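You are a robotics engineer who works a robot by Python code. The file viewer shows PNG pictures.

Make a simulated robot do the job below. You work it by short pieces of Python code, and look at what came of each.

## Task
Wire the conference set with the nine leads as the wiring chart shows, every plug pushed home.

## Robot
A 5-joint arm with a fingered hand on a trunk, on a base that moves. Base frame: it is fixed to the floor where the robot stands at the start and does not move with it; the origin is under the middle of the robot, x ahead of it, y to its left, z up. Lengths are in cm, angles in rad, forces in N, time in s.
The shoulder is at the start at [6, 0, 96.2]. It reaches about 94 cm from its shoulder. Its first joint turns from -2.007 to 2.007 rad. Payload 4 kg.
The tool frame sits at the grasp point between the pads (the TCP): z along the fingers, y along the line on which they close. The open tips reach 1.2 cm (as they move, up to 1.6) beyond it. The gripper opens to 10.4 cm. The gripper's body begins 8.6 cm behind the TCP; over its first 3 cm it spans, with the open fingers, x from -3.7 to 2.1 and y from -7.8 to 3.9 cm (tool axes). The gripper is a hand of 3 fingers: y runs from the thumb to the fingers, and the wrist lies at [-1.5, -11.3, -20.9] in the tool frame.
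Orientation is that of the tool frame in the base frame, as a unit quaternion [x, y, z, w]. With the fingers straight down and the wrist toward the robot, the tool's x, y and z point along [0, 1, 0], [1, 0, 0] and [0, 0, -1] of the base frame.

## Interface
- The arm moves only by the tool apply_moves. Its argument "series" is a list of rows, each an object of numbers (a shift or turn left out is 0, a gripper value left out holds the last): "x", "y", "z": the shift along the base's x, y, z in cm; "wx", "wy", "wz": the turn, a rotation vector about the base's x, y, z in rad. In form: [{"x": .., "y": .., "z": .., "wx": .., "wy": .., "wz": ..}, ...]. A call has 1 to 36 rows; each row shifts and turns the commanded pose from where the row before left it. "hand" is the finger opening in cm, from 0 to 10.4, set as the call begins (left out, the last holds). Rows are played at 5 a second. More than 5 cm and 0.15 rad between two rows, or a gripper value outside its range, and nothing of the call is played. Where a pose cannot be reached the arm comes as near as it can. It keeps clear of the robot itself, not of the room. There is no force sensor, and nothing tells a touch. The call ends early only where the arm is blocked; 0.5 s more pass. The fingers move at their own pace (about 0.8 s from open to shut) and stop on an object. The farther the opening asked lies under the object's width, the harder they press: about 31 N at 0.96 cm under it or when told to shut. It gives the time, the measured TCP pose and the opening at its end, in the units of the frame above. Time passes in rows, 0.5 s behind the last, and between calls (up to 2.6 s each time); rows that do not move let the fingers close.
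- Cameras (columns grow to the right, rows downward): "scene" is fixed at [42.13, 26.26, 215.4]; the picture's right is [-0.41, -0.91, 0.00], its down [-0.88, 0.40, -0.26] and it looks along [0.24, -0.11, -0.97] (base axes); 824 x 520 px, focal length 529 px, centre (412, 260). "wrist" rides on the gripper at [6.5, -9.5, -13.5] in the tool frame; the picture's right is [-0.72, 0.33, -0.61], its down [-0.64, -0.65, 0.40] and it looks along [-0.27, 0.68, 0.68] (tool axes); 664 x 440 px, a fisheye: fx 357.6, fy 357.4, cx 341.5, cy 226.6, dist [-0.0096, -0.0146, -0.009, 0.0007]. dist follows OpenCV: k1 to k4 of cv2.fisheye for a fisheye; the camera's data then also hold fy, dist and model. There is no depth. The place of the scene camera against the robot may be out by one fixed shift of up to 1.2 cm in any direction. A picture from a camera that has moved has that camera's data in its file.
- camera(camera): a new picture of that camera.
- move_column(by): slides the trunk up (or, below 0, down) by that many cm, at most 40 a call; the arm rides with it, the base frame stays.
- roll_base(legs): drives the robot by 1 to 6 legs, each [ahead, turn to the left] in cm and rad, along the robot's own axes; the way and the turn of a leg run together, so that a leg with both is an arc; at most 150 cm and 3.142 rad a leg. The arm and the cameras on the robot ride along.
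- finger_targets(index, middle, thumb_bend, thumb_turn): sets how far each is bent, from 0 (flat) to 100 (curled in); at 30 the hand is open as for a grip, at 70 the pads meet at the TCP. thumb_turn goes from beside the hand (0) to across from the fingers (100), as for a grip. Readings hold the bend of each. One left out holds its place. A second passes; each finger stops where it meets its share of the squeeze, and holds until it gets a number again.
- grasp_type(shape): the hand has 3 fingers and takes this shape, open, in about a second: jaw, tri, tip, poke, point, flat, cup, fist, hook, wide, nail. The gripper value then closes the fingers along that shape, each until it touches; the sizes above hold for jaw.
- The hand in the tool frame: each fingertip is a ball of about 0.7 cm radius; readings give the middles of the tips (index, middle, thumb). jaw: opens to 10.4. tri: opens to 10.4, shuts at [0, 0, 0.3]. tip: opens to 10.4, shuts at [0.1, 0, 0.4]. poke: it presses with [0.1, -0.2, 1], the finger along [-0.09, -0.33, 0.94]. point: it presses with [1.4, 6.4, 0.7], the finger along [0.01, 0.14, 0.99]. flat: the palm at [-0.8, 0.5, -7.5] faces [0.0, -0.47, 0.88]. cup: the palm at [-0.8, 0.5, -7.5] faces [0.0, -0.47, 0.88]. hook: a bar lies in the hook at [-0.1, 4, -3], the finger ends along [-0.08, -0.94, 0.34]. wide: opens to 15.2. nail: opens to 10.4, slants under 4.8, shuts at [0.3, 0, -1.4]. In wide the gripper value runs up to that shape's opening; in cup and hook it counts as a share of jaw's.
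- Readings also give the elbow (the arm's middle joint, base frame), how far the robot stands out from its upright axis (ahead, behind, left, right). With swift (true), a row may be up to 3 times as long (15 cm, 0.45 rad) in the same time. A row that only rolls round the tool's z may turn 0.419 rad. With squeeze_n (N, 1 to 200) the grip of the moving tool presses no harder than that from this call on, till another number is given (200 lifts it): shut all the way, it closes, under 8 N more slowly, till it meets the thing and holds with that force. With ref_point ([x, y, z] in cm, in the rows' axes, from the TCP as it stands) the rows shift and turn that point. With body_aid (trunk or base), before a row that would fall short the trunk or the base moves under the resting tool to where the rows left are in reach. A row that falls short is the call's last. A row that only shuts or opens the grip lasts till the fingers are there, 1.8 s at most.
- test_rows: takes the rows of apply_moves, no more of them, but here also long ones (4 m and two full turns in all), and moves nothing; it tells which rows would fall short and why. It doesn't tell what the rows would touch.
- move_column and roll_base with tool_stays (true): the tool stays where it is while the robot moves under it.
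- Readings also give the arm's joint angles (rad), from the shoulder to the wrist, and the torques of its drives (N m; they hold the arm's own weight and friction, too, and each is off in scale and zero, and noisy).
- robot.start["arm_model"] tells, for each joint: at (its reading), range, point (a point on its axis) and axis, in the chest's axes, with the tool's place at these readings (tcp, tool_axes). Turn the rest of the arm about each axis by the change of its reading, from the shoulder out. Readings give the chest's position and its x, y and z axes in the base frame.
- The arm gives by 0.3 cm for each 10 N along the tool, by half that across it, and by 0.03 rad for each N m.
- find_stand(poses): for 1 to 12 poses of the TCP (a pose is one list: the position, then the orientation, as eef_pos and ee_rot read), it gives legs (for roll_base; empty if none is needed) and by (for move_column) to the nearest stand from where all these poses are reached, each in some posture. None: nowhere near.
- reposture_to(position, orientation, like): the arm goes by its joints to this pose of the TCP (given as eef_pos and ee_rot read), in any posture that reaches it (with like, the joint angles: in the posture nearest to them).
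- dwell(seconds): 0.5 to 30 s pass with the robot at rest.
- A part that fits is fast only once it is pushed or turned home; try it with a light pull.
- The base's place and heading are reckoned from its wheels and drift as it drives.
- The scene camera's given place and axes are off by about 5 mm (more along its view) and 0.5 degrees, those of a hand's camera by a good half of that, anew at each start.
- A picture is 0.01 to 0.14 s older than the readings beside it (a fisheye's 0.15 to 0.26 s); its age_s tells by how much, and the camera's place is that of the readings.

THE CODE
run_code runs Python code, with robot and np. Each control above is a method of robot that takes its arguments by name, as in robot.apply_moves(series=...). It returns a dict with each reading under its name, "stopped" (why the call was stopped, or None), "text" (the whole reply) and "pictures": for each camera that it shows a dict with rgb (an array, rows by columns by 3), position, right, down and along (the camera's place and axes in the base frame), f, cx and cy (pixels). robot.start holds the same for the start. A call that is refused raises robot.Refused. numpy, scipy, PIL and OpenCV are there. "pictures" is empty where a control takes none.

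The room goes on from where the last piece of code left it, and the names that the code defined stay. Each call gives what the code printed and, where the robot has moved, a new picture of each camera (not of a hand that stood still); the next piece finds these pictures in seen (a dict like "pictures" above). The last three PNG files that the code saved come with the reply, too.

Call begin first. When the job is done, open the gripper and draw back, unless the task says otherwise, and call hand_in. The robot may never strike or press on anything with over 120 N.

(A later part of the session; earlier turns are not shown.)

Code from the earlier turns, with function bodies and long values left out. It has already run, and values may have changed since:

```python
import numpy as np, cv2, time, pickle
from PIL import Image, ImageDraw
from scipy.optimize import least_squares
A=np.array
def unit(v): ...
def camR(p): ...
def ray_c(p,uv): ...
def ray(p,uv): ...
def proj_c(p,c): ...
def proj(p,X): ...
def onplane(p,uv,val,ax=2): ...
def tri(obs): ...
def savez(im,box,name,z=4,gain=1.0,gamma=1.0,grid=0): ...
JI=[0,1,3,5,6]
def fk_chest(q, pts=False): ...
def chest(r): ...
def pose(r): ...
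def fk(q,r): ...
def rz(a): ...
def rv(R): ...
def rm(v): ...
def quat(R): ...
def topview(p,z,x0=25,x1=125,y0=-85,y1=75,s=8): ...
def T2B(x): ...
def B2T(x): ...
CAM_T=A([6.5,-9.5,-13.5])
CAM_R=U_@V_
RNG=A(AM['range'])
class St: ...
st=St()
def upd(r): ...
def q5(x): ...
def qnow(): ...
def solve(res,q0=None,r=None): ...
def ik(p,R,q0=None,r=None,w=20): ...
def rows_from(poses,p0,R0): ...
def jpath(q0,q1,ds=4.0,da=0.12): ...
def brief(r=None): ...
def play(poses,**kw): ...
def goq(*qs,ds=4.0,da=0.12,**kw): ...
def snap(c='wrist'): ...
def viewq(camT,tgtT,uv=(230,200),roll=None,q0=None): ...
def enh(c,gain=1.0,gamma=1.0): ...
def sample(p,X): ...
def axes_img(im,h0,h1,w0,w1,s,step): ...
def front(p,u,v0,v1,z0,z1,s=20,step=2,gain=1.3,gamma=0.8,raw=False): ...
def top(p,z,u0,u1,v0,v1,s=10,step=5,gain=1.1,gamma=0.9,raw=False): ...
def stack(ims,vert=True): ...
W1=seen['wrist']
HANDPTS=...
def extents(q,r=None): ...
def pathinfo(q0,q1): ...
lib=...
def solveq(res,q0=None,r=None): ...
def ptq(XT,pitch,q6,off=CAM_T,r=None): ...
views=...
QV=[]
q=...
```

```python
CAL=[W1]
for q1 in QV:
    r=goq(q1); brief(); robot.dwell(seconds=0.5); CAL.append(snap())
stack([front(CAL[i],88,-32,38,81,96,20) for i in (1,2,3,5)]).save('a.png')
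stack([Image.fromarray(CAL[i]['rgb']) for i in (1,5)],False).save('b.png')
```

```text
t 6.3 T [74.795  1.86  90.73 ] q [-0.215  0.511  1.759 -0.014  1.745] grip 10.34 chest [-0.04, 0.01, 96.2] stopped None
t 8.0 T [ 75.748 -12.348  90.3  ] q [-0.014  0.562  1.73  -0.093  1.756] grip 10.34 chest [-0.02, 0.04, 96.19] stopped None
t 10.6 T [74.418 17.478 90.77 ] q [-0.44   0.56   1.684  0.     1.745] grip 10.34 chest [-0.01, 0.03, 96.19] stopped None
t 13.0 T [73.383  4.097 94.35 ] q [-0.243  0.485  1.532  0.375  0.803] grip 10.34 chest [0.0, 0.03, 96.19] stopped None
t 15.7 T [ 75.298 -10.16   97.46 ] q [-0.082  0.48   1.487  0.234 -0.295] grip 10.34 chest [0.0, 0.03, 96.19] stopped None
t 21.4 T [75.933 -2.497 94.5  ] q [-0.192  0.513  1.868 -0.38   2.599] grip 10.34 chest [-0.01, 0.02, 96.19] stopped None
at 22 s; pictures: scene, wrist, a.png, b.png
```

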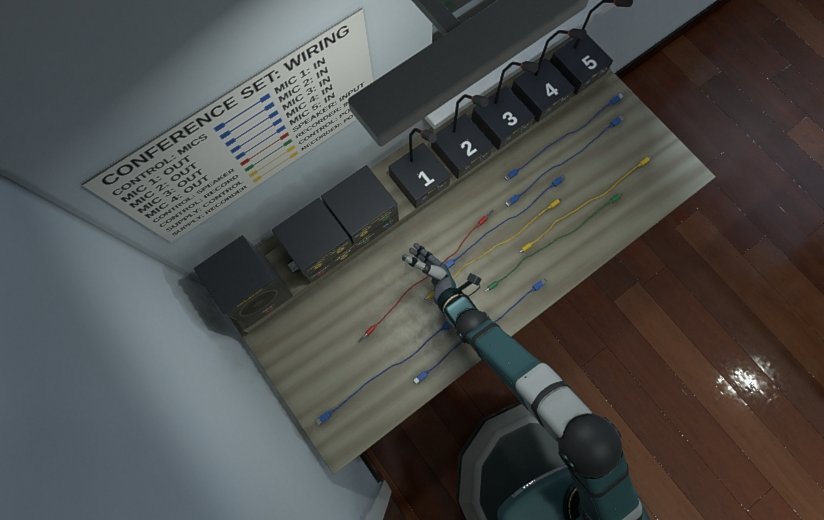

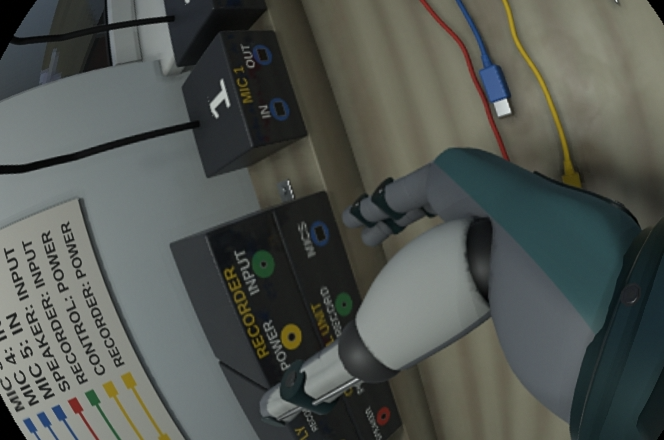

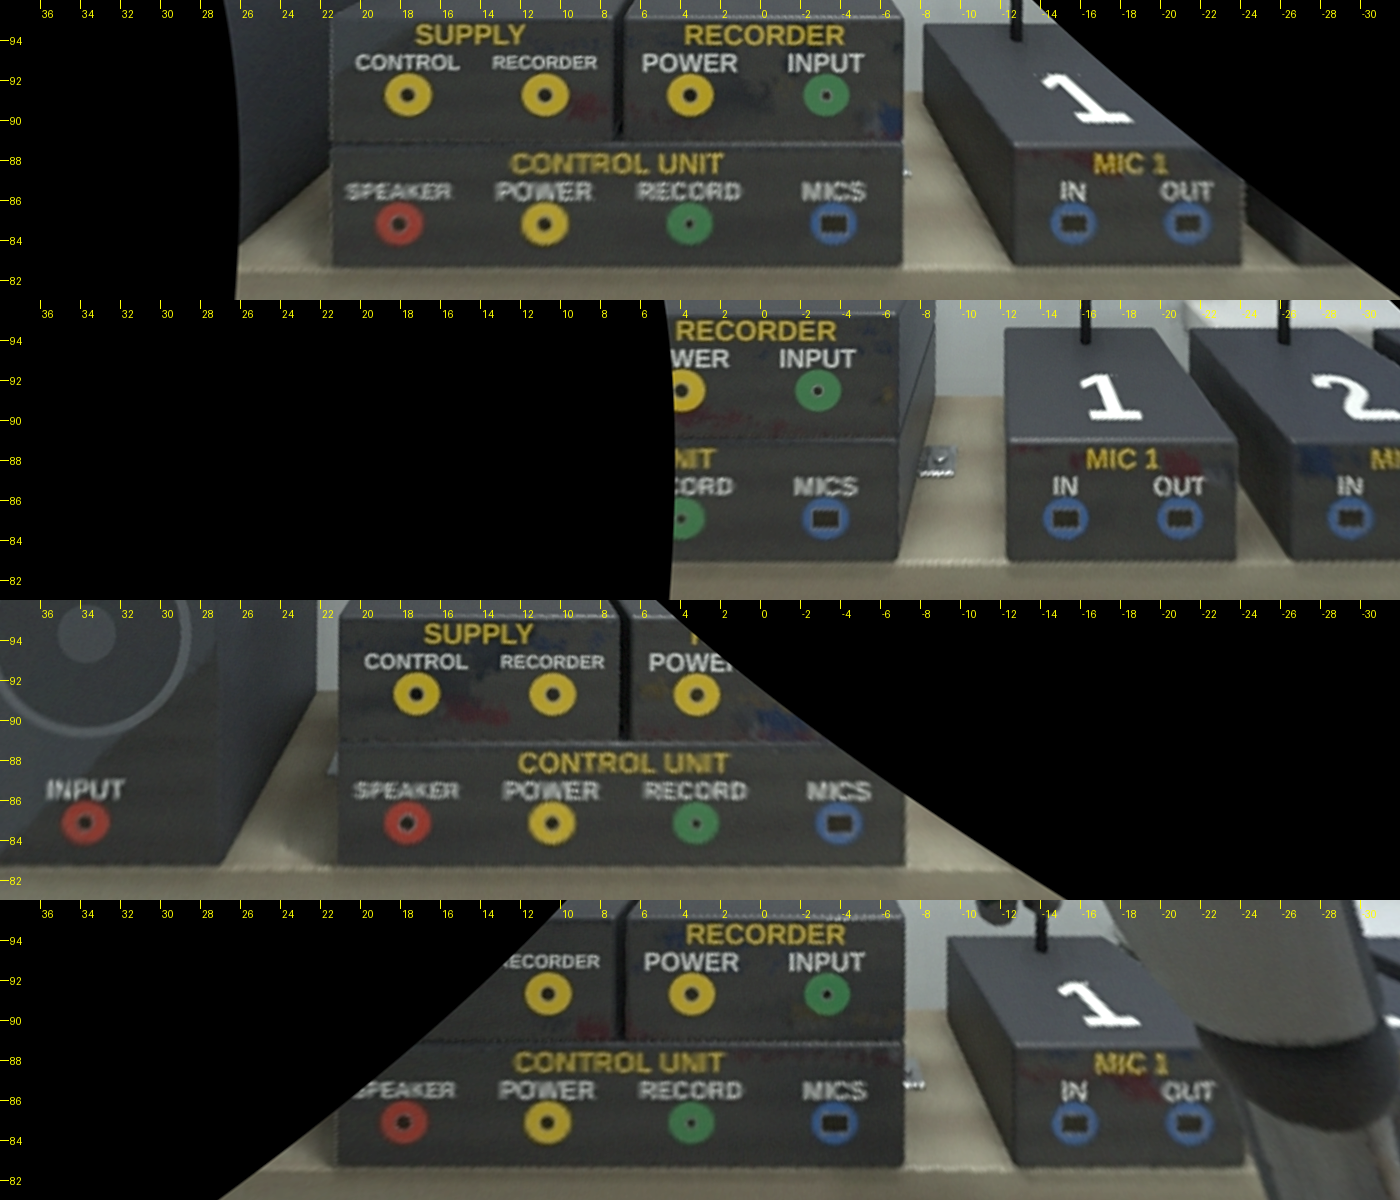

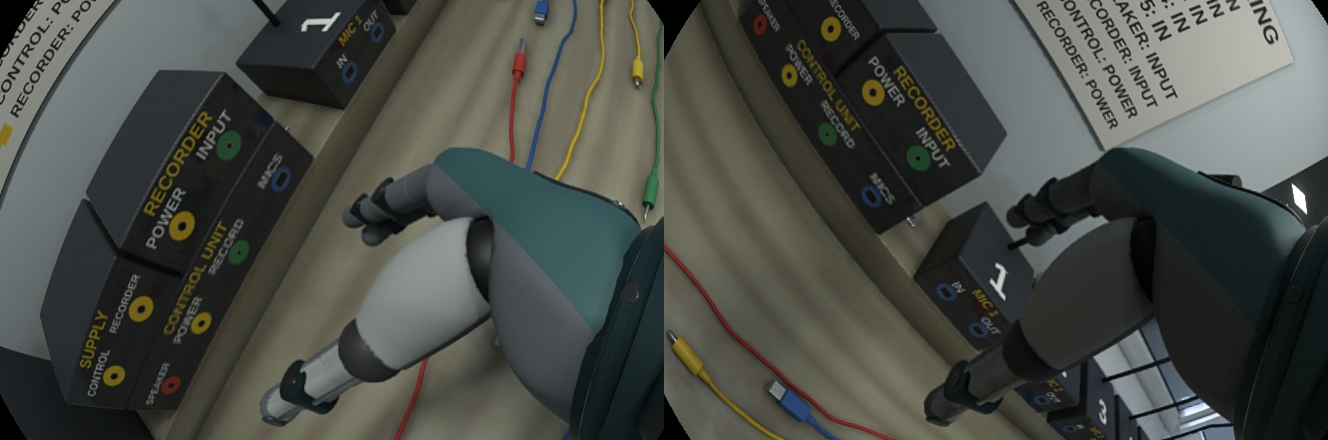

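```python
lib = r'''
from scipy.ndimage import map_coordinates, gaussian_filter
def colorness(im,col):
    r,g,b=[im[...,i].astype(float) for i in range(3)]
    if col=='r': return r-(g+b)/2
    if col=='g': return g-(r+b)/2
    if col=='b': return b-r
    if col=='y': return (r+g)/2-b
def ringdet(p,X,col,R0=1.13,search=0.9,s=25,dbg=False):
    """X table-frame guess of centre; p['position'] etc. in base frame. returns pixel, radius, share of rim seen"""
    h=R0+search+0.4
    uv0=proj(p,T2B(X))
    if not(5<uv0[0]<659 and 5<uv0[1]<435): return None
    im,vs,zs=front(p,X[0],X[1]-h,X[1]+h,X[2]-h,X[2]+h,s,raw=True)
    C=gaussian_filter(colorness(im,col),1.0)
    n=int(R0*1.25*s); yy,xx=np.mgrid[-n:n+1,-n:n+1]; rr=np.hypot(xx,yy)/s
    K=((rr<R0)&(rr>R0*0.72))*1.0; K2=((rr>R0*1.05)&(rr<R0*1.25))*1.0; K=K/K.sum()-K2/K2.sum()
    M=cv2.filter2D(C,-1,K); yy,xx=np.mgrid[:C.shape[0],:C.shape[1]]
    M[np.hypot(xx-h*s,yy-h*s)>search*s]=-1e9
    cy,cx=np.unravel_index(M.argmax(),M.shape)
    if M.max()<6: return None
    c=A([cx,cy],float); ang=np.linspace(0,2*np.pi,72,endpoint=False); D=np.stack([np.cos(ang),np.sin(ang)],1)
    rs=np.arange(R0*0.8*s,R0*1.3*s,0.25)
    for it in range(2):
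        P=c+D[:,None,:]*rs[None,:,None]; V=map_coordinates(C,[P[...,1],P[...,0]],order=1)
        hi=V[:,:8].mean(1); lo=V[:,-8:].mean(1); con=hi-lo; med=np.percentile(con,70)
        ok=(con>0.6*med)&(con>6); E=[]
        for i in np.where(ok)[0]:
            m=(hi[i]+lo[i])/2; k=np.argmax(V[i]<m)
            if k>0: E.append(c+D[i]*np.interp(m,[V[i,k],V[i,k-1]],[rs[k],rs[k-1]]))
        if len(E)<25: return None
        E=A(E); f=least_squares(lambda x:np.hypot(*(E-x[:2]).T)-x[2],np.r_[c,R0*s],loss='soft_l1',f_scale=0.4)
        c=f.x[:2]
    share=(np.abs(f.fun)<1.6).sum()/72
    Xc=A([X[0],vs[0]-c[0]/s,zs[0]-c[1]/s])
    return dict(uv=proj(p,T2B(Xc)),rad=f.x[2]/s,share=share,X=Xc)
'''
open('lib7.py','w').write(lib); exec(lib)
SOCK={'spk':([88,33.9,84.9],'r'),'c_spk':([88,18,84.9],'r'),'c_pow':([88,10.7,84.9],'y'),'c_rec':([88,3.6,84.9],'g'),'c_mic':([88,-3.5,84.9],'b'),
 's_con':([88,17.5,91.3],'y'),'s_rec':([88,10.7,91.3],'y'),'r_pow':([88,3.6,91.3],'y'),'r_in':([88,-3.2,91.3],'g'),
 'm1i':([88,-15.4,84.9],'b'),'m1o':([88,-21.1,84.9],'b'),'m2i':([88,-29.5,84.9],'b')}
SOCK={k:(A(v[0],float),v[1]) for k,v in SOCK.items()}
OBS=[]
for i,p in enumerate(CAL):
    for k,(X,col) in SOCK.items():
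        d=ringdet(p,X,col)
        if d and d['share']>0.7: OBS.append((i,k,d['uv'])); print(i,k,d['X'],round(d['rad'],3),round(d['share'],2))
```

```text
0 spk [88.    34.124 85.099] 1.147 1.0
0 c_spk [88.    18.139 85.125] 1.133 1.0
0 c_pow [88.    10.958 85.12 ] 1.124 1.0
0 c_rec [88.     3.82  85.102] 1.124 1.0
0 c_mic [88.    -3.284 85.092] 1.145 1.0
0 s_con [88.    17.677 91.482] 1.121 1.0
0 s_rec [88.    10.922 91.463] 1.119 1.0
0 r_pow [88.     3.755 91.441] 1.112 1.0
0 r_in [88.    -2.942 91.434] 1.106 1.0
0 m1i [ 88.    -15.108  85.101] 1.147 0.97
0 m1o [ 88.    -20.749  85.092] 1.154 1.0
0 m2i [ 88.    -29.143  85.093] 1.151 0.89
1 c_spk [88.    18.045 84.846] 1.127 1.0
1 c_pow [88.    10.774 84.842] 1.117 1.0
1 c_rec [88.     3.537 84.842] 1.114 1.0
1 c_mic [88.    -3.66  84.842] 1.136 1.0
1 s_con [88.    17.607 91.29 ] 1.114 1.0
1 s_rec [88.    10.757 91.283] 1.11 1.0
1 r_pow [88.     3.504 91.277] 1.103 1.0
1 r_in [88.    -3.29  91.267] 1.098 1.0
1 m1i [ 88.    -15.655  84.864] 1.128 0.94
1 m1o [ 88.    -21.354  84.864] 1.141 0.92
2 c_mic [88.    -3.259 85.097] 1.134 0.97
2 r_in [88.    -2.883 91.493] 1.095 1.0
2 m1i [ 88.    -15.264  85.107] 1.117 1.0
2 m1o [ 88.    -20.979  85.116] 1.125 1.0
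2 m2i [ 88.    -29.505  85.126] 1.121 0.92
3 spk [88.    33.742 84.895] 1.131 1.0
3 c_spk [88.    17.641 84.89 ] 1.116 1.0
3 c_pow [88.    10.417 84.882] 1.112 1.0
3 c_rec [88.     3.224 84.862] 1.113 1.0
3 c_mic [88.    -3.937 84.859] 1.136 0.89
3 s_con [88.    17.184 91.335] 1.104 1.0
3 s_rec [88.    10.382 91.313] 1.104 1.0
3 r_pow [88.     3.176 91.295] 1.103 1.0
4 spk [88.    33.877 84.882] 1.14 1.0
4 c_spk [88.    17.834 84.882] 1.126 1.0
4 c_pow [88.    10.623 84.89 ] 1.116 1.0
4 c_rec [88.     3.456 84.895] 1.122 1.0
4 s_con [88.    17.369 91.326] 1.108 1.0
4 s_rec [88.    10.584 91.313] 1.11 1.0
4 r_pow [88.     3.401 91.3  ] 1.104 1.0
4 r_in [88.    -3.342 91.28 ] 1.105 1.0
5 c_spk [88.    17.818 84.921] 1.125 1.0
5 c_pow [88.    10.627 84.904] 1.116 1.0
5 c_rec [88.     3.445 84.892] 1.112 1.0
5 c_mic [88.    -3.712 84.871] 1.138 1.0
5 s_rec [88.    10.606 91.338] 1.111 1.0
5 r_pow [88.     3.423 91.325] 1.103 1.0
5 r_in [88.    -3.343 91.307] 1.097 1.0
5 m1i [ 88.    -15.719  84.852] 1.134 0.96
5 m1o [ 88.    -21.467  84.845] 1.145 0.94
6 c_spk [88.    17.956 85.281] 1.127 1.0
6 c_rec [88.     3.615 85.286] 1.112 1.0
6 c_mic [88.    -3.499 85.289] 1.122 1.0
6 r_pow [88.     3.615 91.637] 1.097 1.0
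6 r_in [88.    -3.124 91.617] 1.095 1.0
6 m1i [ 88.    -15.367  85.286] 1.11 1.0
6 m1o [ 88.    -21.039  85.289] 1.112 0.99
at 22 s; pictures: none, as the robot has not moved
```

```python
def mkcam(p,pos,Rc):
    d=dict(p); d['position']=pos; d['right'],d['down'],d['along']=Rc[:,0],Rc[:,1],Rc[:,2]; return d
for p in CAL:
    pe,Re=pose(p['r']); pf,Rf=fk(p['r']['joint angles'],p['r'])
    print(Re.T@(p['position']-pe), rv((Re@CAM_R).T@camR(p)),'| fk-read',B2T(pf-pe),B2T(rv(Rf@Re.T)))
names=list(SOCK)
def BA(src,sp=0.08,sr=0.004):
    def base(p):
        if src=='fk': return fk(p['r']['joint angles'],p['r'])
        if src=='read': return pose(p['r'])
        Rc=camR(p); R=Rc@CAM_R.T; return p['position']-R@CAM_T,R
    B=[base(p) for p in CAL]; n=len(CAL)
    def res(x):
        he=x[:6]; dv=x[6:6+6*n].reshape(n,6); X=x[6+6*n:].reshape(-1,3); out=[]
        cams=[]
        for i,(P,R) in enumerate(B):
            R=rm(dv[i,3:])@R; P=P+dv[i,:3]
            cams.append((P+R@(CAM_T+he[:3]),R@CAM_R@rm(he[3:])))
        for i,k,uv in OBS:
            c,Rc=cams[i]; out.append((proj_c(CAL[i],(T2B(X[names.index(k)])-c)@Rc)-uv)/0.15)
        return np.r_[np.concatenate(out),he[:3]/0.3,he[3:]/0.006,(dv/A([sp]*3+[sr]*3)).ravel()]
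    s=least_squares(res,np.r_[np.zeros(6+6*n),np.concatenate([SOCK[k][0] for k in names])])
    x=s.x; print(src,'cost',s.cost,'px rms',np.sqrt(np.mean(s.fun[:2*len(OBS)]**2))*.15,'he',x[:3],x[3:6]*1000)
    print(x[6:6+6*n].reshape(n,6)*A([1,1,1,1000,1000,1000]))
    return x
for src in('fk','read','cam'):
    x=BA(src); X=x[6+6*len(CAL):].reshape(-1,3)
    if src!='read': print(dict(zip(names,X)))
```

```text
[  6.411  -9.477 -13.509] [ 0.001 -0.003  0.003] | fk-read [-0.053  0.138 -0.063] [-0.    -0.001 -0.003]
[  6.429  -9.401 -13.598] [ 0.003 -0.     0.001] | fk-read [-0.005 -0.044  0.051] [-0.002 -0.001 -0.002]
[  6.395  -9.46  -13.527] [ 0.001 -0.003  0.   ] | fk-read [-0.059 -0.005 -0.08 ] [ 0.    -0.002  0.   ]
[  6.427  -9.597 -13.49 ] [-0.002 -0.003  0.003] | fk-read [-0.069  0.103 -0.035] [ 0.002 -0.001 -0.   ]
[  6.646  -9.349 -13.527] [ 0.001 -0.004  0.003] | fk-read [0.138 0.002 0.026] [ 0.001 -0.002 -0.002]
[  6.402  -9.491 -13.553] [-0.001 -0.001 -0.002] | fk-read [-0.099 -0.087 -0.085] [-0.     0.002 -0.003]
[  6.519  -9.473 -13.373] [-0.001  0.    -0.002] | fk-read [-0.043  0.018 -0.037] [0.002 0.002 0.001]
fk cost 7.199238788552284 px rms 0.03162020102621116 he [-0.006  0.159  0.138] [4.16  2.714 1.089]
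[[ 0.034 -0.121  0.021 -1.167 -0.298 -2.985]
 [ 0.031 -0.018 -0.043  0.305  0.884 -0.809]
 [-0.018  0.013 -0.038 -0.126  0.902 -0.127]
 [ 0.031  0.022  0.013  0.946  1.069  0.27 ]
 [-0.059  0.044 -0.026  1.104  1.759 -0.109]
 [-0.025  0.004  0.035 -0.82  -2.21   2.225]
 [ 0.007  0.056  0.037 -1.631 -2.377  0.229]]
{'spk': array([87.577, 32.939, 85.318]), 'c_spk': array([87.521, 17.352, 85.39 ]), 'c_pow': array([87.551, 10.351, 85.361]), 'c_rec': array([87.581,  3.35 , 85.327]), 'c_mic': array([87.587, -3.646, 85.315]), 's_con': array([87.519, 16.936, 91.633]), 's_rec': array([87.542, 10.345, 91.613]), 'r_pow': array([87.561,  3.334, 91.597]), 'r_in': array([87.587, -3.273, 91.57 ]), 'm1i': array([ 87.64 , -15.381,  85.267]), 'm1o': array([ 87.673, -21.014,  85.236]), 'm2i': array([ 87.722, -29.461,  85.195])}
read cost 8.03495523676995 px rms 0.03113301966773888 he [-0.046  0.028  0.029] [ 4.098  2.739 -0.119]
[[ 0.033 -0.049 -0.028 -1.525 -0.459 -4.288]
 [ 0.049 -0.097  0.036 -1.405 -0.881 -1.179]
 [-0.033  0.017 -0.046 -0.911  0.623  0.67 ]
 [-0.062  0.037 -0.     2.204  1.502  1.07 ]
 [ 0.075  0.058  0.009  2.209 -0.155 -0.565]
 [-0.055 -0.032 -0.007 -1.819 -0.129  1.506]
 [-0.007  0.066  0.036 -0.682 -0.441  2.432]]
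cam cost 7.180134934644252 px rms 0.029834240819570017 he [ 0.029 -0.041  0.048] [4.341 4.47  0.318]
[[-0.009 -0.087  0.013 -2.34   0.202 -2.611]
 [ 0.08   0.075  0.055  1.5   -0.252  0.857]
 [ 0.02  -0.007 -0.034 -0.384  1.211 -0.199]
 [ 0.053  0.016 -0.01   0.227 -1.141  1.35 ]
 [-0.081 -0.057 -0.024 -0.965  1.099 -0.887]
 [ 0.006  0.029 -0.005  0.473 -0.483  0.898]
 [-0.069  0.032  0.005 -0.487  0.365 -0.686]]
{'spk': array([87.573, 33.149, 85.338]), 'c_spk': array([87.467, 17.442, 85.48 ]), 'c_pow': array([87.486, 10.414, 85.471]), 'c_rec': array([87.507,  3.397, 85.455]), 'c_mic': array([87.503, -3.605, 85.464]), 's_con': array([87.464, 17.028, 91.744]), 's_rec': array([87.476, 10.411, 91.737]), 'r_pow': array([87.486,  3.382, 91.735]), 'r_in': array([87.493, -3.229, 91.727]), 'm1i': array([ 87.535, -15.327,  85.453]), 'm1o': array([ 87.571, -20.951,  85.429]), 'm2i': array([ 87.741, -29.487,  85.289])}
at 22 s; pictures: none, as the robot has not moved
```

```python
q1,e=ptq([60,-4,110],2.3,1.75); print(pathinfo(qnow(),q1)); goq(q1); brief()
FM=[];TM=[]
for b in (40,50,55,60,65,70,75,80,85,90,95,100):
    r=upd(robot.finger_targets(index=b,middle=b,thumb_bend=20,thumb_turn=97)); print(b,r['bend'],r['fingertips'][:2]); FM.append((r['bend'],r['fingertips']))
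r=upd(robot.finger_targets(index=30,middle=30))
for b in (10,20,30,40,50,55,60,65,70,75,80,90,100):
    r=upd(robot.finger_targets(thumb_bend=b)); print(b,r['bend'],r['fingertips'][2]); TM.append((r['bend'],r['fingertips']))
for t in (100,90,80):
    r=upd(robot.finger_targets(thumb_bend=60,thumb_turn=t)); print(t,r['bend'],r['fingertips'][2])
```

```text
zmin 86.2 umax 78.6 vmax 3.0
t 23.8 T [68.027 -3.058 94.31 ] q [-0.138  0.288  1.957  0.059  1.745] grip 10.34 chest [-0.01, 0.02, 96.19] stopped None
40 [40.0, 40.0, 27.0, 94.0] [[0.63, 4.74, 0.37], [-1.16, 4.57, 0.37]]
50 [50.0, 50.0, 25.0, 94.0] [[0.62, 3.35, 0.32], [-1.16, 3.35, 0.48]]
55 [55.0, 55.0, 25.0, 94.0] [[0.64, 2.59, 0.4], [-1.07, 2.59, 0.49]]
60 [60.0, 60.0, 24.0, 94.0] [[0.58, 2.03, 0.33], [-1.19, 1.96, 0.41]]
65 [65.0, 65.0, 23.0, 94.0] [[0.64, 1.35, 0.38], [-1.13, 1.29, 0.37]]
70 [69.0, 70.0, 22.0, 94.0] [[0.52, 0.69, 0.45], [-1.11, 0.67, 0.35]]
75 [75.0, 75.0, 21.0, 94.0] [[0.47, -0.35, -0.32], [-0.98, -0.36, -0.56]]
80 [80.0, 80.0, 25.0, 96.0] [[0.54, -1.25, -1.41], [-1.03, -0.89, -1.63]]
85 [85.0, 85.0, 27.0, 96.0] [[0.38, -1.58, -2.59], [-0.85, -1.32, -2.86]]
90 [90.0, 90.0, 27.0, 96.0] [[0.43, -1.64, -3.84], [-0.94, -1.45, -3.89]]
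95 [95.0, 95.0, 27.0, 96.0] [[0.33, -1.33, -4.86], [-1.0, -1.27, -4.86]]
100 [100.0, 100.0, 27.0, 96.0] [[0.49, -0.59, -5.76], [-0.98, -0.74, -5.79]]
10 [67.0, 38.0, 10.0, 92.0] [0.6, -7.42, -0.53]
20 [42.0, 30.0, 27.0, 95.0] [0.44, -6.78, -0.16]
30 [31.0, 30.0, 34.0, 97.0] [0.37, -6.02, 0.18]
40 [31.0, 30.0, 42.0, 96.0] [0.38, -4.83, 0.26]
50 [31.0, 30.0, 51.0, 97.0] [0.42, -3.46, 0.33]
55 [31.0, 30.0, 51.0, 98.0] [0.55, -2.87, 0.27]
60 [31.0, 30.0, 49.0, 98.0] [0.42, -2.17, 0.34]
65 [31.0, 30.0, 47.0, 99.0] [0.42, -1.51, 0.3]
70 [31.0, 30.0, 72.0, 100.0] [0.44, -0.82, 0.3]
75 [31.0, 30.0, 76.0, 100.0] [0.44, 0.11, -0.01]
80 [31.0, 30.0, 80.0, 100.0] [0.66, 0.98, -0.57]
90 [31.0, 30.0, 100.0, 69.0] [1.49, 2.54, -1.82]
100 [31.0, 30.0, 100.0, 34.0] [2.79, 3.58, -3.49]
100 [31.0, 30.0, 37.0, 28.0] [7.04, -1.6, -2.13]
90 [31.0, 30.0, 39.0, 31.0] [6.85, -1.8, -1.87]
80 [31.0, 30.0, 39.0, 35.0] [6.39, -1.83, -1.58]
at 53 s; pictures: scene, wrist
```

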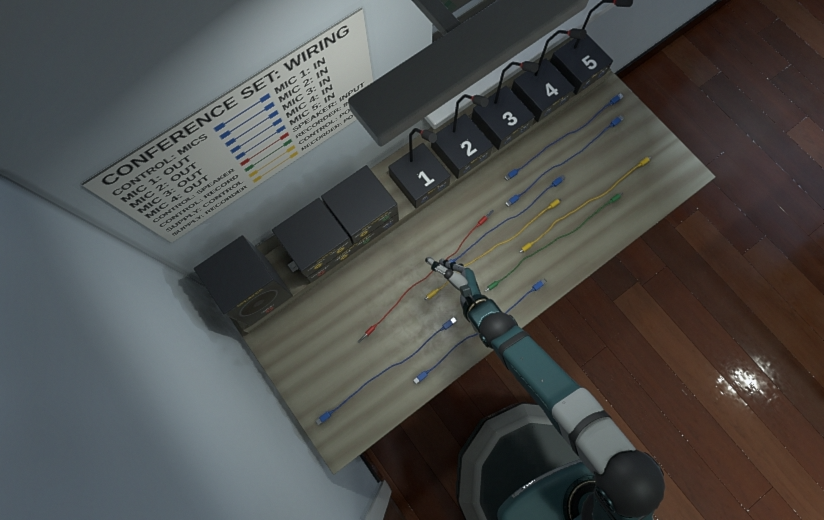

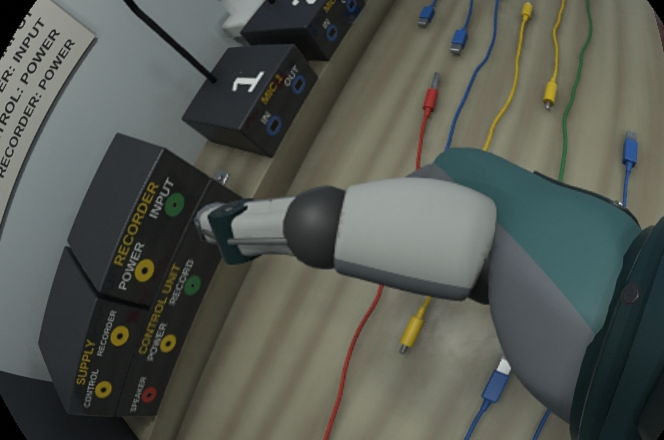

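```python
def grip(w,n=5,**kw): return upd(robot.apply_moves(series=[dict(x=0)]*n,hand=w,**kw))
ims=[]
for sh in ('jaw','tip','nail','tri'):
    r=upd(robot.grasp_type(shape=sh)); print(sh,r['bend'],r['fingertips'])
    for w in (5,3,1.6,0):
        r=grip(w); print('  ',w,r['grip_width'],r['bend'],r['fingertips'])
        if w==1.6: ims.append(savez(snap()['rgb'],(200,100,560,400),None,2))
stack([stack(ims[:2],False),stack(ims[2:],False)]).save('a.png')
```

```text
jaw [31.0, 30.0, 34.0, 97.0] [[0.64, 5.73, 0.26], [-1.15, 5.87, 0.44], [0.19, -6.05, 0.16]]
   5 4.8 [51.0, 51.0, 53.0, 100.0] [[0.59, 3.06, 0.34], [-1.12, 3.26, 0.41], [0.11, -3.34, 0.32]]
   3 2.83 [58.0, 58.0, 59.0, 100.0] [[0.63, 2.21, 0.4], [-1.07, 2.22, 0.38], [0.02, -2.38, 0.29]]
   1.6 1.53 [64.0, 64.0, 64.0, 100.0] [[0.56, 1.47, 0.4], [-1.1, 1.58, 0.41], [-0.02, -1.63, 0.27]]
   0 0.0 [71.0, 72.0, 74.0, 100.0] [[0.55, 0.24, 0.4], [-1.08, 0.09, 0.29], [-0.19, 0.04, 0.1]]
tip [34.0, 93.0, 32.0, 98.0] [[0.04, 5.44, 0.42], [-0.88, -0.4, -4.67], [-0.08, -5.2, 0.41]]
   5 4.82 [51.0, 93.0, 53.0, 100.0] [[0.05, 3.09, 0.38], [-0.88, -0.4, -4.67], [-0.06, -3.23, 0.3]]
   3 2.99 [59.0, 93.0, 58.0, 100.0] [[-0.02, 2.07, 0.44], [-0.88, -0.4, -4.67], [-0.01, -2.29, 0.24]]
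   1.6 1.52 [64.0, 93.0, 64.0, 100.0] [[-0.05, 1.36, 0.42], [-0.88, -0.4, -4.67], [0.0, -1.44, 0.3]]
   0 0.0 [76.0, 97.0, 77.0, 100.0] [[0.55, -1.33, -0.41], [-0.87, -0.06, -5.3], [-0.63, 0.88, -0.42]]
nail [33.0, 93.0, 32.0, 99.0] [[-0.04, 5.32, 0.38], [-0.86, -0.42, -4.73], [-0.16, -4.96, 0.42]]
   5 5.03 [60.0, 93.0, 38.0, 100.0] [[0.13, 3.07, -1.29], [-0.86, -0.42, -4.73], [0.11, -3.07, -1.42]]
   3 2.99 [70.0, 93.0, 50.0, 100.0] [[0.23, 2.16, -1.43], [-0.86, -0.42, -4.73], [0.21, -2.31, -1.48]]
   1.6 1.54 [73.0, 93.0, 50.0, 100.0] [[0.23, 1.52, -1.35], [-0.86, -0.42, -4.73], [0.25, -1.57, -1.57]]
   0 0.01 [77.0, 97.0, 51.0, 100.0] [[0.56, 0.34, -1.42], [-0.93, -0.47, -5.34], [0.18, -0.67, -1.57]]
tri [32.0, 34.0, 35.0, 99.0] [[0.74, 5.63, 0.35], [-0.85, 5.34, 0.53], [0.05, -5.6, 0.29]]
   5 4.86 [51.0, 51.0, 52.0, 100.0] [[0.87, 3.19, 0.44], [-0.88, 3.21, 0.43], [-0.05, -3.18, 0.31]]
   3 2.81 [58.0, 58.0, 59.0, 100.0] [[0.84, 2.27, 0.44], [-0.95, 2.21, 0.42], [0.0, -2.3, 0.32]]
   1.6 1.35 [64.0, 64.0, 65.0, 100.0] [[0.88, 1.57, 0.38], [-0.91, 1.53, 0.3], [0.04, -1.58, 0.24]]
   0 0.01 [71.0, 72.0, 72.0, 100.0] [[0.8, 0.38, 0.35], [-1.0, 0.06, 0.19], [0.07, 0.1, 0.09]]
at 88 s; pictures: scene, wrist, a.png
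```

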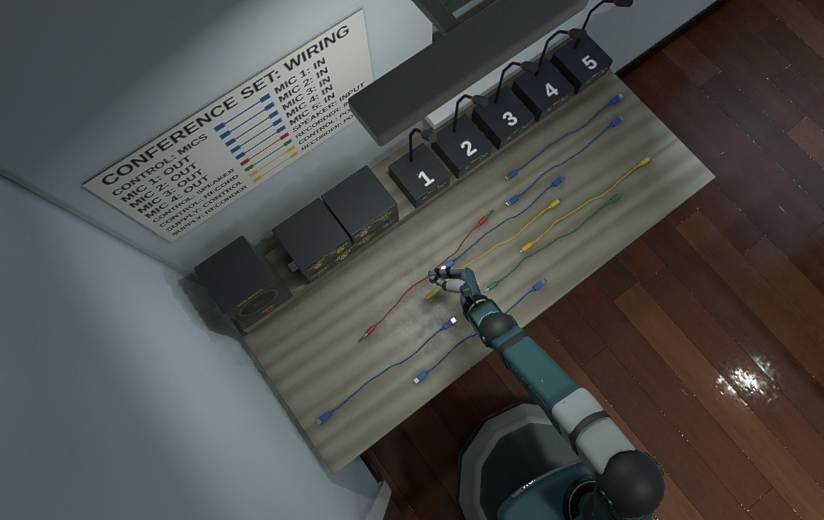

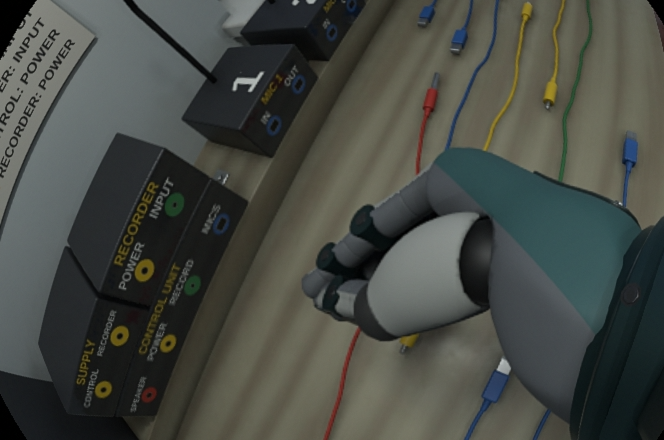

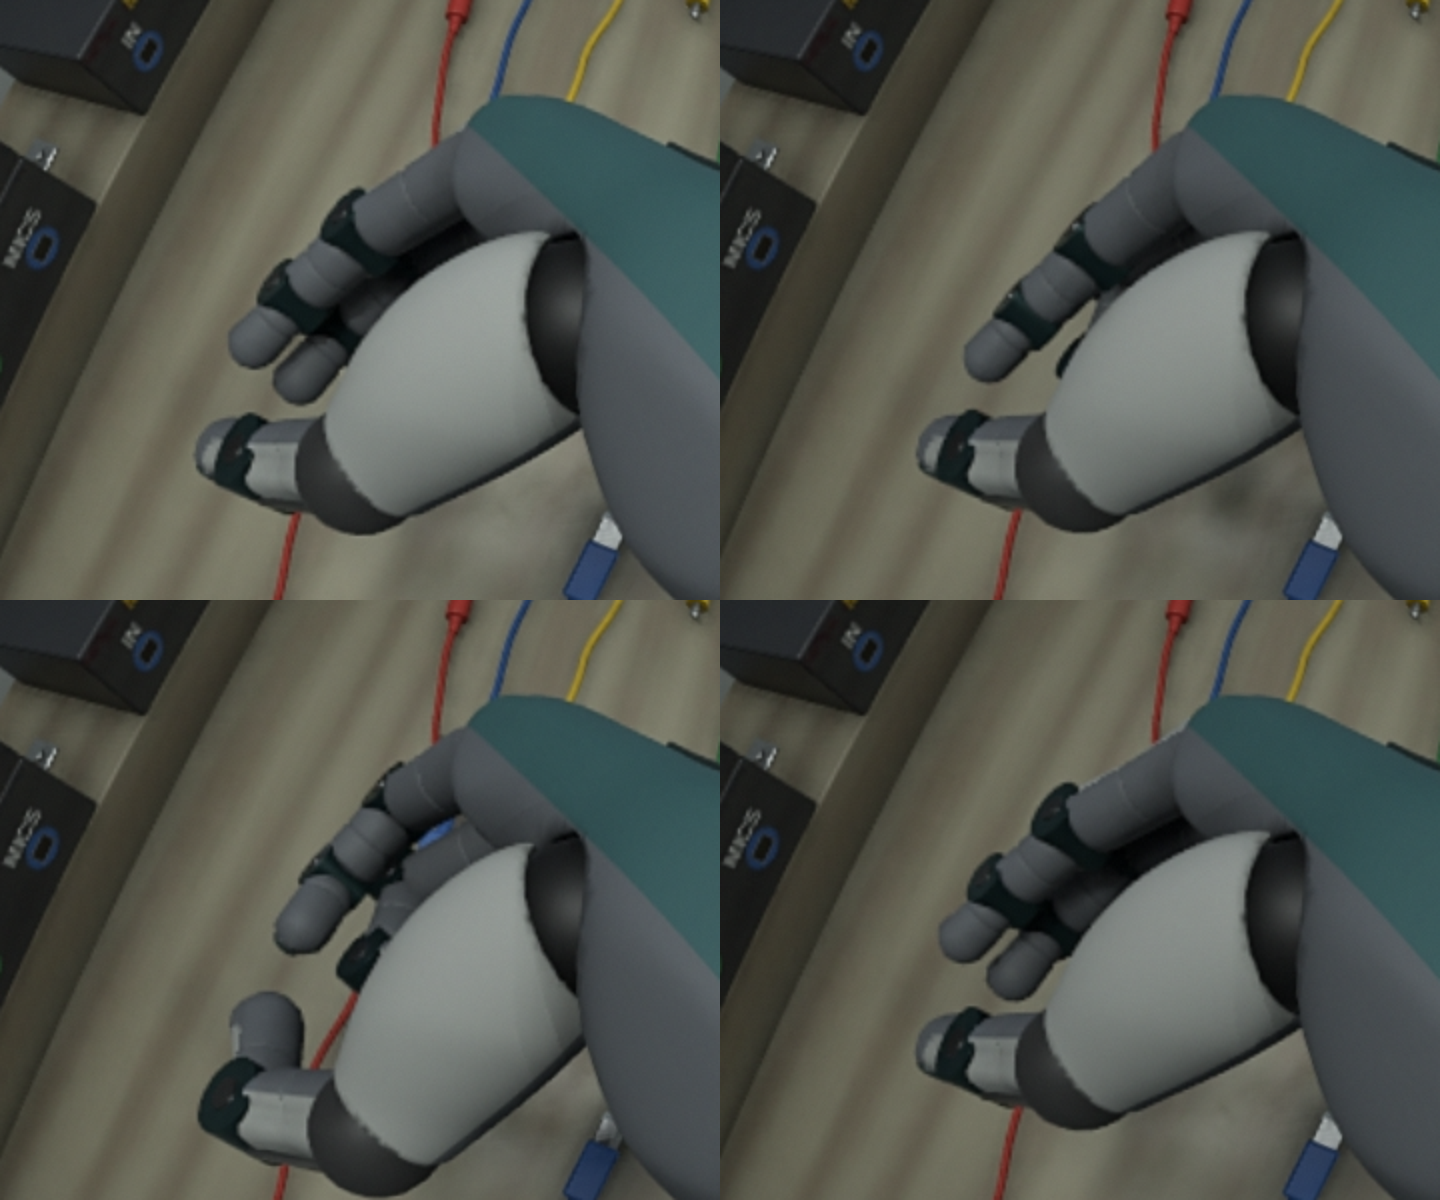

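```python
HE_T=CAM_T+A([-0.02,0.08,0.07]); HE_R=CAM_R@rm(A([4.2,3.0,0.5])/1000)
def toolcam(p): return mkcam(p,HE_T,HE_R)
def toolview(p,ax,val,r0,r1,s=40,step=1):
    # ax=0: plane x=val, cols y, rows z ; ax=2: plane z=val, cols y, rows x(desc)
    a=np.arange(r0[0],r0[1],np.sign(r0[1]-r0[0])/s); b=np.arange(r1[0],r1[1],np.sign(r1[1]-r1[0])/s)
    if ax==0: X=np.stack(np.broadcast_arrays(val,a[None,:],b[:,None]),-1)
    else: X=np.stack(np.broadcast_arrays(b[:,None],a[None,:],val),-1)
    return axes_img(enh(sample(toolcam(p),X.astype(float)),1.2,.85),r1[0],r1[1],r0[0],r0[1],s,step)
upd(robot.grasp_type(shape='jaw')); ims=[]
for b in (65,75,78,82):
    r=upd(robot.finger_targets(index=b,middle=b)); r=upd(robot.dwell(seconds=0.5)); print(r['bend'],r['fingertips'])
    ims.append(toolview(snap(),0,0.55,(-6,9),(-10,3),40))
stack([stack(ims[:2],False),stack(ims[2:],False)]).save('a.png')
r=upd(robot.grasp_type(shape='jaw'))
```

```text
[65.0, 65.0, 34.0, 97.0] [[0.58, 1.35, 0.41], [-1.07, 1.37, 0.45], [0.04, -5.95, 0.17]]
[75.0, 75.0, 34.0, 98.0] [[0.63, -0.41, -0.28], [-1.04, -0.28, -0.4], [0.03, -5.91, 0.2]]
[78.0, 78.0, 34.0, 98.0] [[0.51, -0.87, -0.95], [-1.03, -0.72, -1.12], [0.03, -5.91, 0.2]]
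[82.0, 82.0, 34.0, 99.0] [[0.5, -1.4, -1.83], [-1.04, -1.11, -2.06], [-0.07, -5.96, 0.18]]
at 96 s; pictures: scene, wrist, a.png
```

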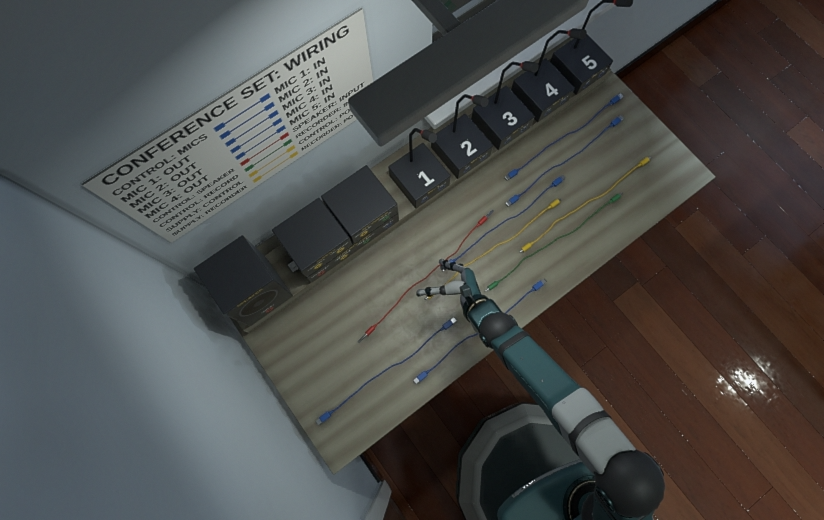

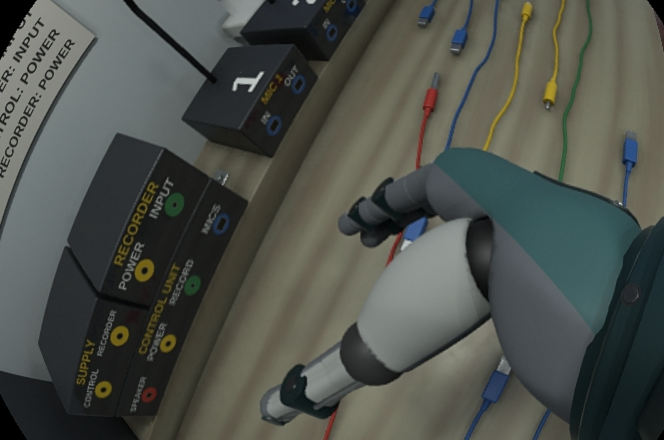

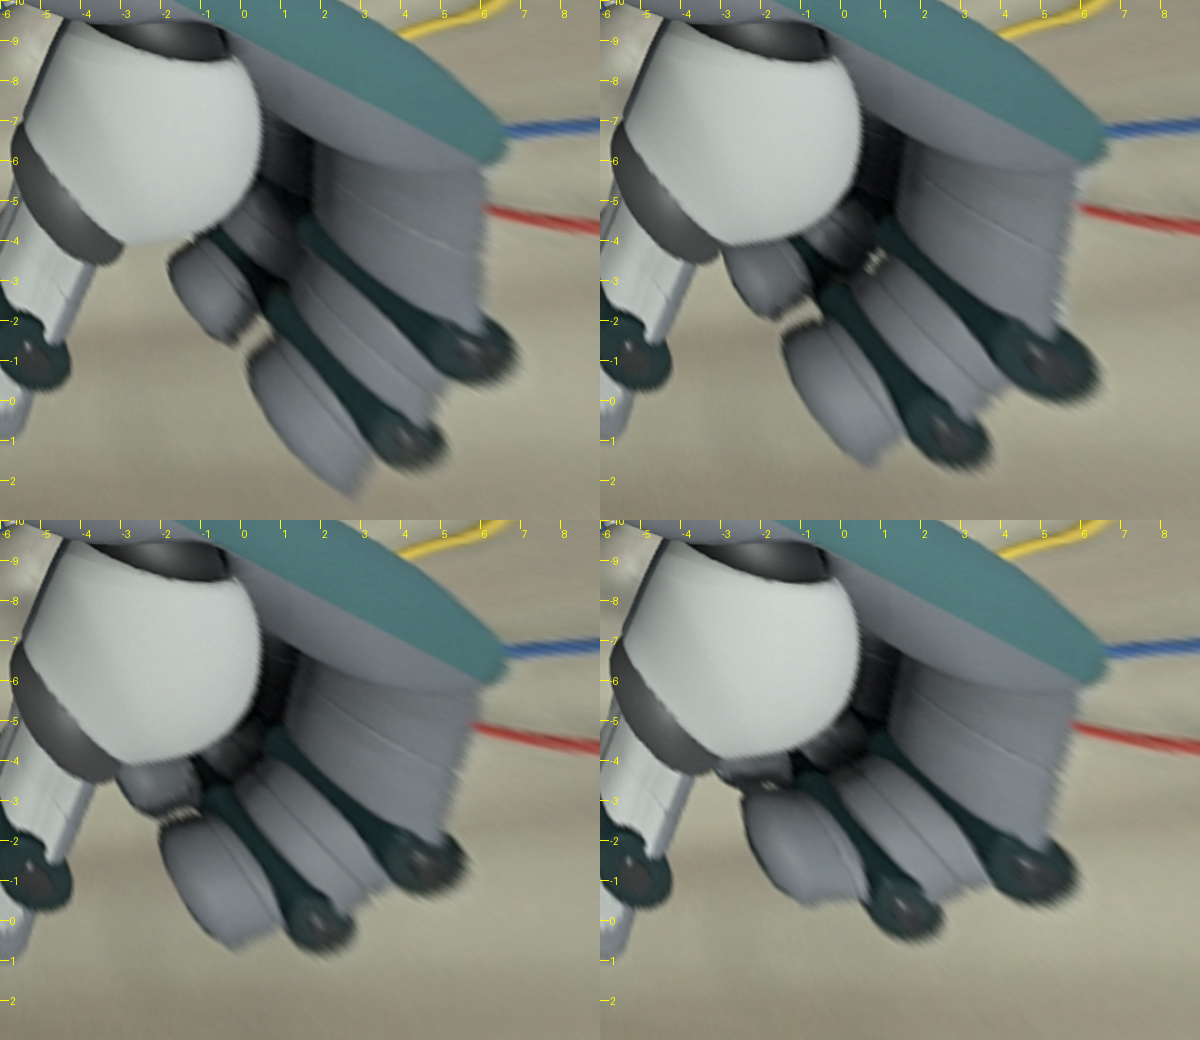

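```python
views=[([58,-12,96],1.9,-1.4),([56,-4,93],1.8,-1.4),([58,-22,93],1.8,-1.4),([50,-14,93],1.7,-1.0)]
q=qnow(); QV=[]
qm,e=ptq([58,-6,108],2.0,0.2); print(pathinfo(q,qm)); q=qm
for c,pi_,q6 in views:
    q1,e=ptq(c,pi_,q6); QV.append(q1)
    print(q1[JI],round(e,3),B2T(fk(q1,st.r)[0]),pathinfo(q,q1)); q=q1
```

```text
zmin 89.1 umax 76.2 vmax 3.0
[-0.044  0.473  1.748 -0.321 -1.4  ] 0.0 [ 75.108 -16.653  96.644] zmin 93.3 umax 81.1 vmax -3.6
[-0.194  0.435  1.928 -0.563 -1.4  ] 0.0 [73.46  -6.034 95.402] zmin 90.3 umax 81.1 vmax 2.8
[ 0.133  0.574  1.694 -0.468 -1.4  ] 0.0 [ 73.879 -29.539  95.404] zmin 90.3 umax 80.8 vmax 2.8
[ 0.103  0.329  2.12  -0.749 -1.   ] 0.0 [ 64.914 -23.123  96.014] zmin 90.3 umax 80.3 vmax -10.7
at 96 s; pictures: none, as the robot has not moved
```

```python
goq(qm); PV=[]
for q1 in QV:
    r=goq(q1); robot.dwell(seconds=0.5); PV.append(snap())
stack([stack([Image.fromarray(p['rgb']) for p in PV[:2]],False),stack([Image.fromarray(p['rgb']) for p in PV[2:]],False)]).save('a.png')
```

```text
at 108 s; pictures: scene, wrist, a.png
```

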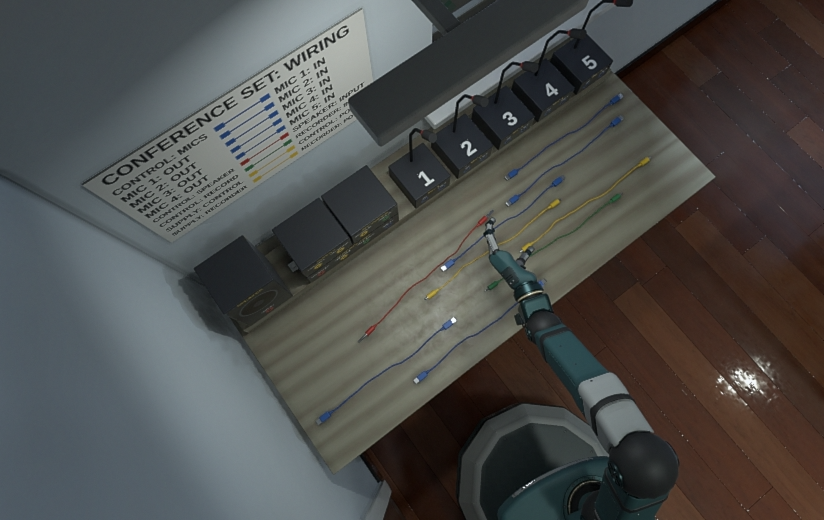

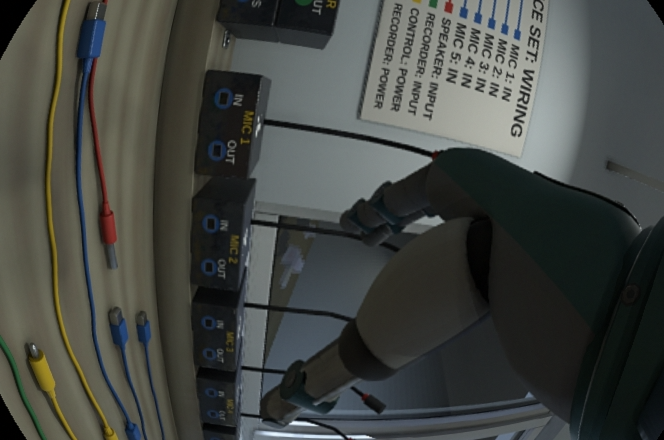

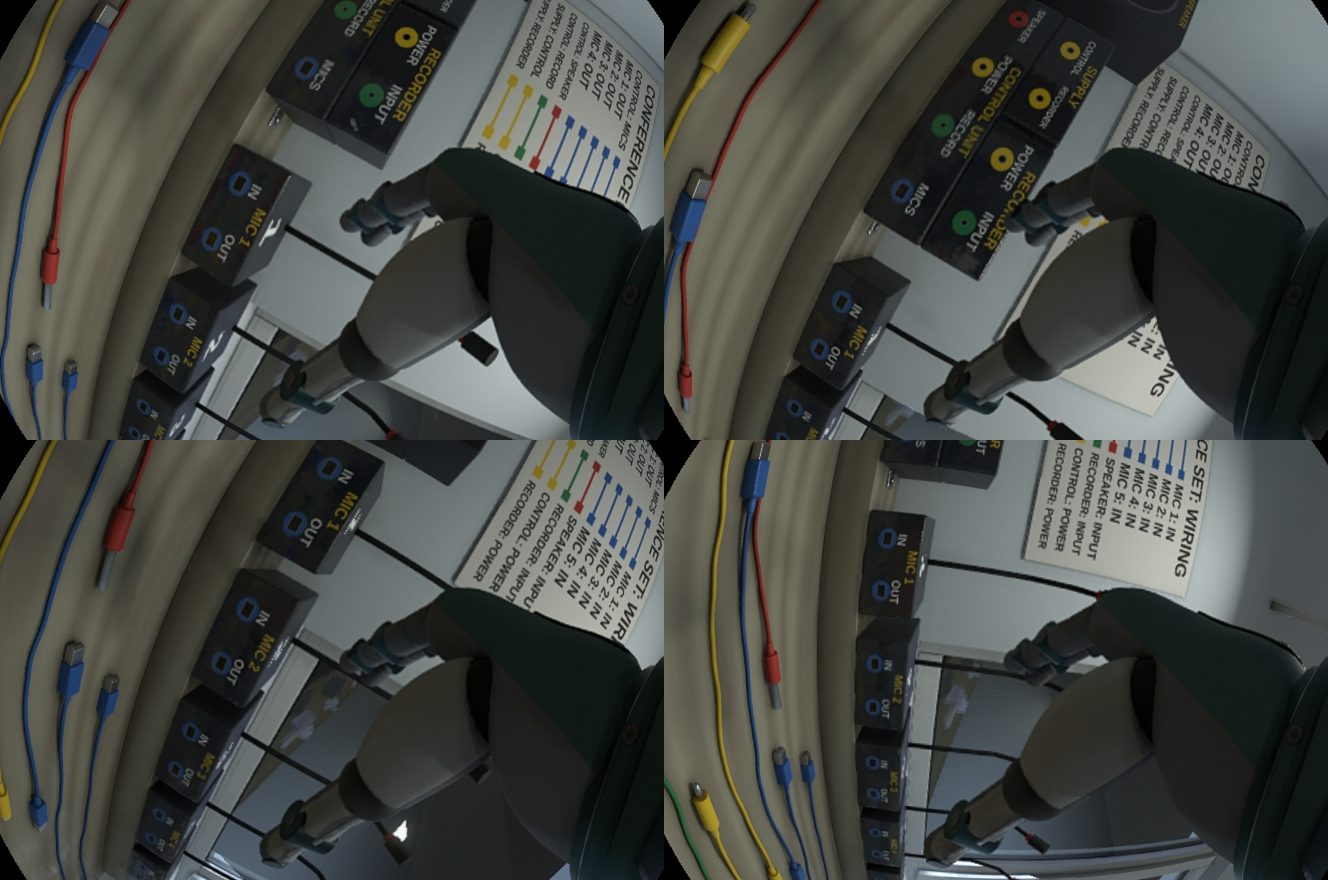

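```python
def meanpose(p):
    """best tool pose in the (odometry) base frame from the readings beside a picture"""
    r=p['r']; P1,R1=pose(r); P2,R2=fk(r['joint angles'],r)
    Rc=camR(p); R3=Rc@CAM_R.T
    return (P1+P2)/2,rm(rv(R2@R1.T)/2)@R1
def cam0(p):
    P,R=meanpose(p); return mkcam(p,P+R@HE_T,R@HE_R)
X=BA('fk')[6+6*len(CAL):].reshape(-1,3)
for k,x in zip(names,X): SOCK[k]=(x,SOCK[k][1])
for i in range(2,6):
    SOCK['m%di'%i]=(A([87.65,-15.38-14.05*(i-1),85.25]),'b'); SOCK['m%do'%i]=(A([87.65,-21.0-14.05*(i-1),85.25]),'b')
CAL=CAL[:7]+PV
OBS=[]
for i,p in enumerate(CAL):
    c=cam0(p)
    for k,(X,col) in SOCK.items():
        d=ringdet(c,X,col)
        if d and d['share']>0.75:
            OBS.append((i,k,d['uv']))
            if i>6: print(i,k,d['X'],round(d['rad'],3),round(d['share'],2))
```

```text
fk cost 7.199238788552284 px rms 0.03162020102621116 he [-0.006  0.159  0.138] [4.16  2.714 1.089]
[[ 0.034 -0.121  0.021 -1.167 -0.298 -2.985]
 [ 0.031 -0.018 -0.043  0.305  0.884 -0.809]
 [-0.018  0.013 -0.038 -0.126  0.902 -0.127]
 [ 0.031  0.022  0.013  0.946  1.069  0.27 ]
 [-0.059  0.044 -0.026  1.104  1.759 -0.109]
 [-0.025  0.004  0.035 -0.82  -2.21   2.225]
 [ 0.007  0.056  0.037 -1.631 -2.377  0.229]]
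7 c_rec [87.581  3.406 85.437] 1.094 0.97
7 c_mic [87.587 -3.627 85.428] 1.109 1.0
7 r_pow [87.561  3.404 91.718] 1.093 1.0
7 r_in [87.587 -3.239 91.713] 1.086 1.0
7 m1i [ 87.64  -15.393  85.401] 1.101 1.0
7 m1o [ 87.673 -21.04   85.39 ] 1.101 1.0
7 m2i [ 87.65  -29.447  85.392] 1.103 0.92
7 m2o [ 87.65  -35.05   85.401] 1.128 0.88
7 m3i [ 87.65  -43.423  85.414] 1.135 0.81
7 m3o [ 87.65  -48.878  85.396] 1.099 0.76
8 c_spk [87.521 17.465 85.454] 1.104 1.0
8 c_pow [87.551 10.436 85.436] 1.096 1.0
8 c_rec [87.581  3.408 85.411] 1.09 1.0
8 c_mic [87.587 -3.615 85.4  ] 1.105 0.92
8 s_con [87.519 17.057 91.73 ] 1.098 1.0
8 s_rec [87.542 10.436 91.718] 1.093 1.0
8 r_pow [87.561  3.386 91.69 ] 1.085 1.0
8 r_in [87.587 -3.24  91.679] 1.086 1.0
8 m1i [ 87.64  -15.369  85.372] 1.102 1.0
8 m1o [ 87.673 -21.005  85.354] 1.116 0.99
8 m2i [ 87.65  -29.393  85.358] 1.123 0.94
9 m1i [ 87.64  -15.279  85.479] 1.092 0.89
9 m1o [ 87.673 -20.893  85.47 ] 1.095 1.0
9 m2i [ 87.65  -29.287  85.462] 1.094 1.0
9 m2o [ 87.65  -34.88   85.469] 1.092 1.0
9 m3i [ 87.65  -43.25   85.442] 1.109 1.0
9 m3o [ 87.65  -48.798  85.428] 1.119 0.93
9 m4o [ 87.65  -62.623  85.42 ] 1.128 0.78
10 m1i [ 87.64  -15.335  85.404] 1.107 1.0
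10 m1o [ 87.673 -20.951  85.366] 1.113 1.0
10 m2i [ 87.65  -29.344  85.313] 1.13 1.0
10 m2o [ 87.65  -34.953  85.278] 1.141 0.96
10 m3i [ 87.65  -43.34   85.239] 1.147 0.96
10 m3o [ 87.65  -48.949  85.223] 1.15 0.86
at 108 s; pictures: none, as the robot has not moved
```

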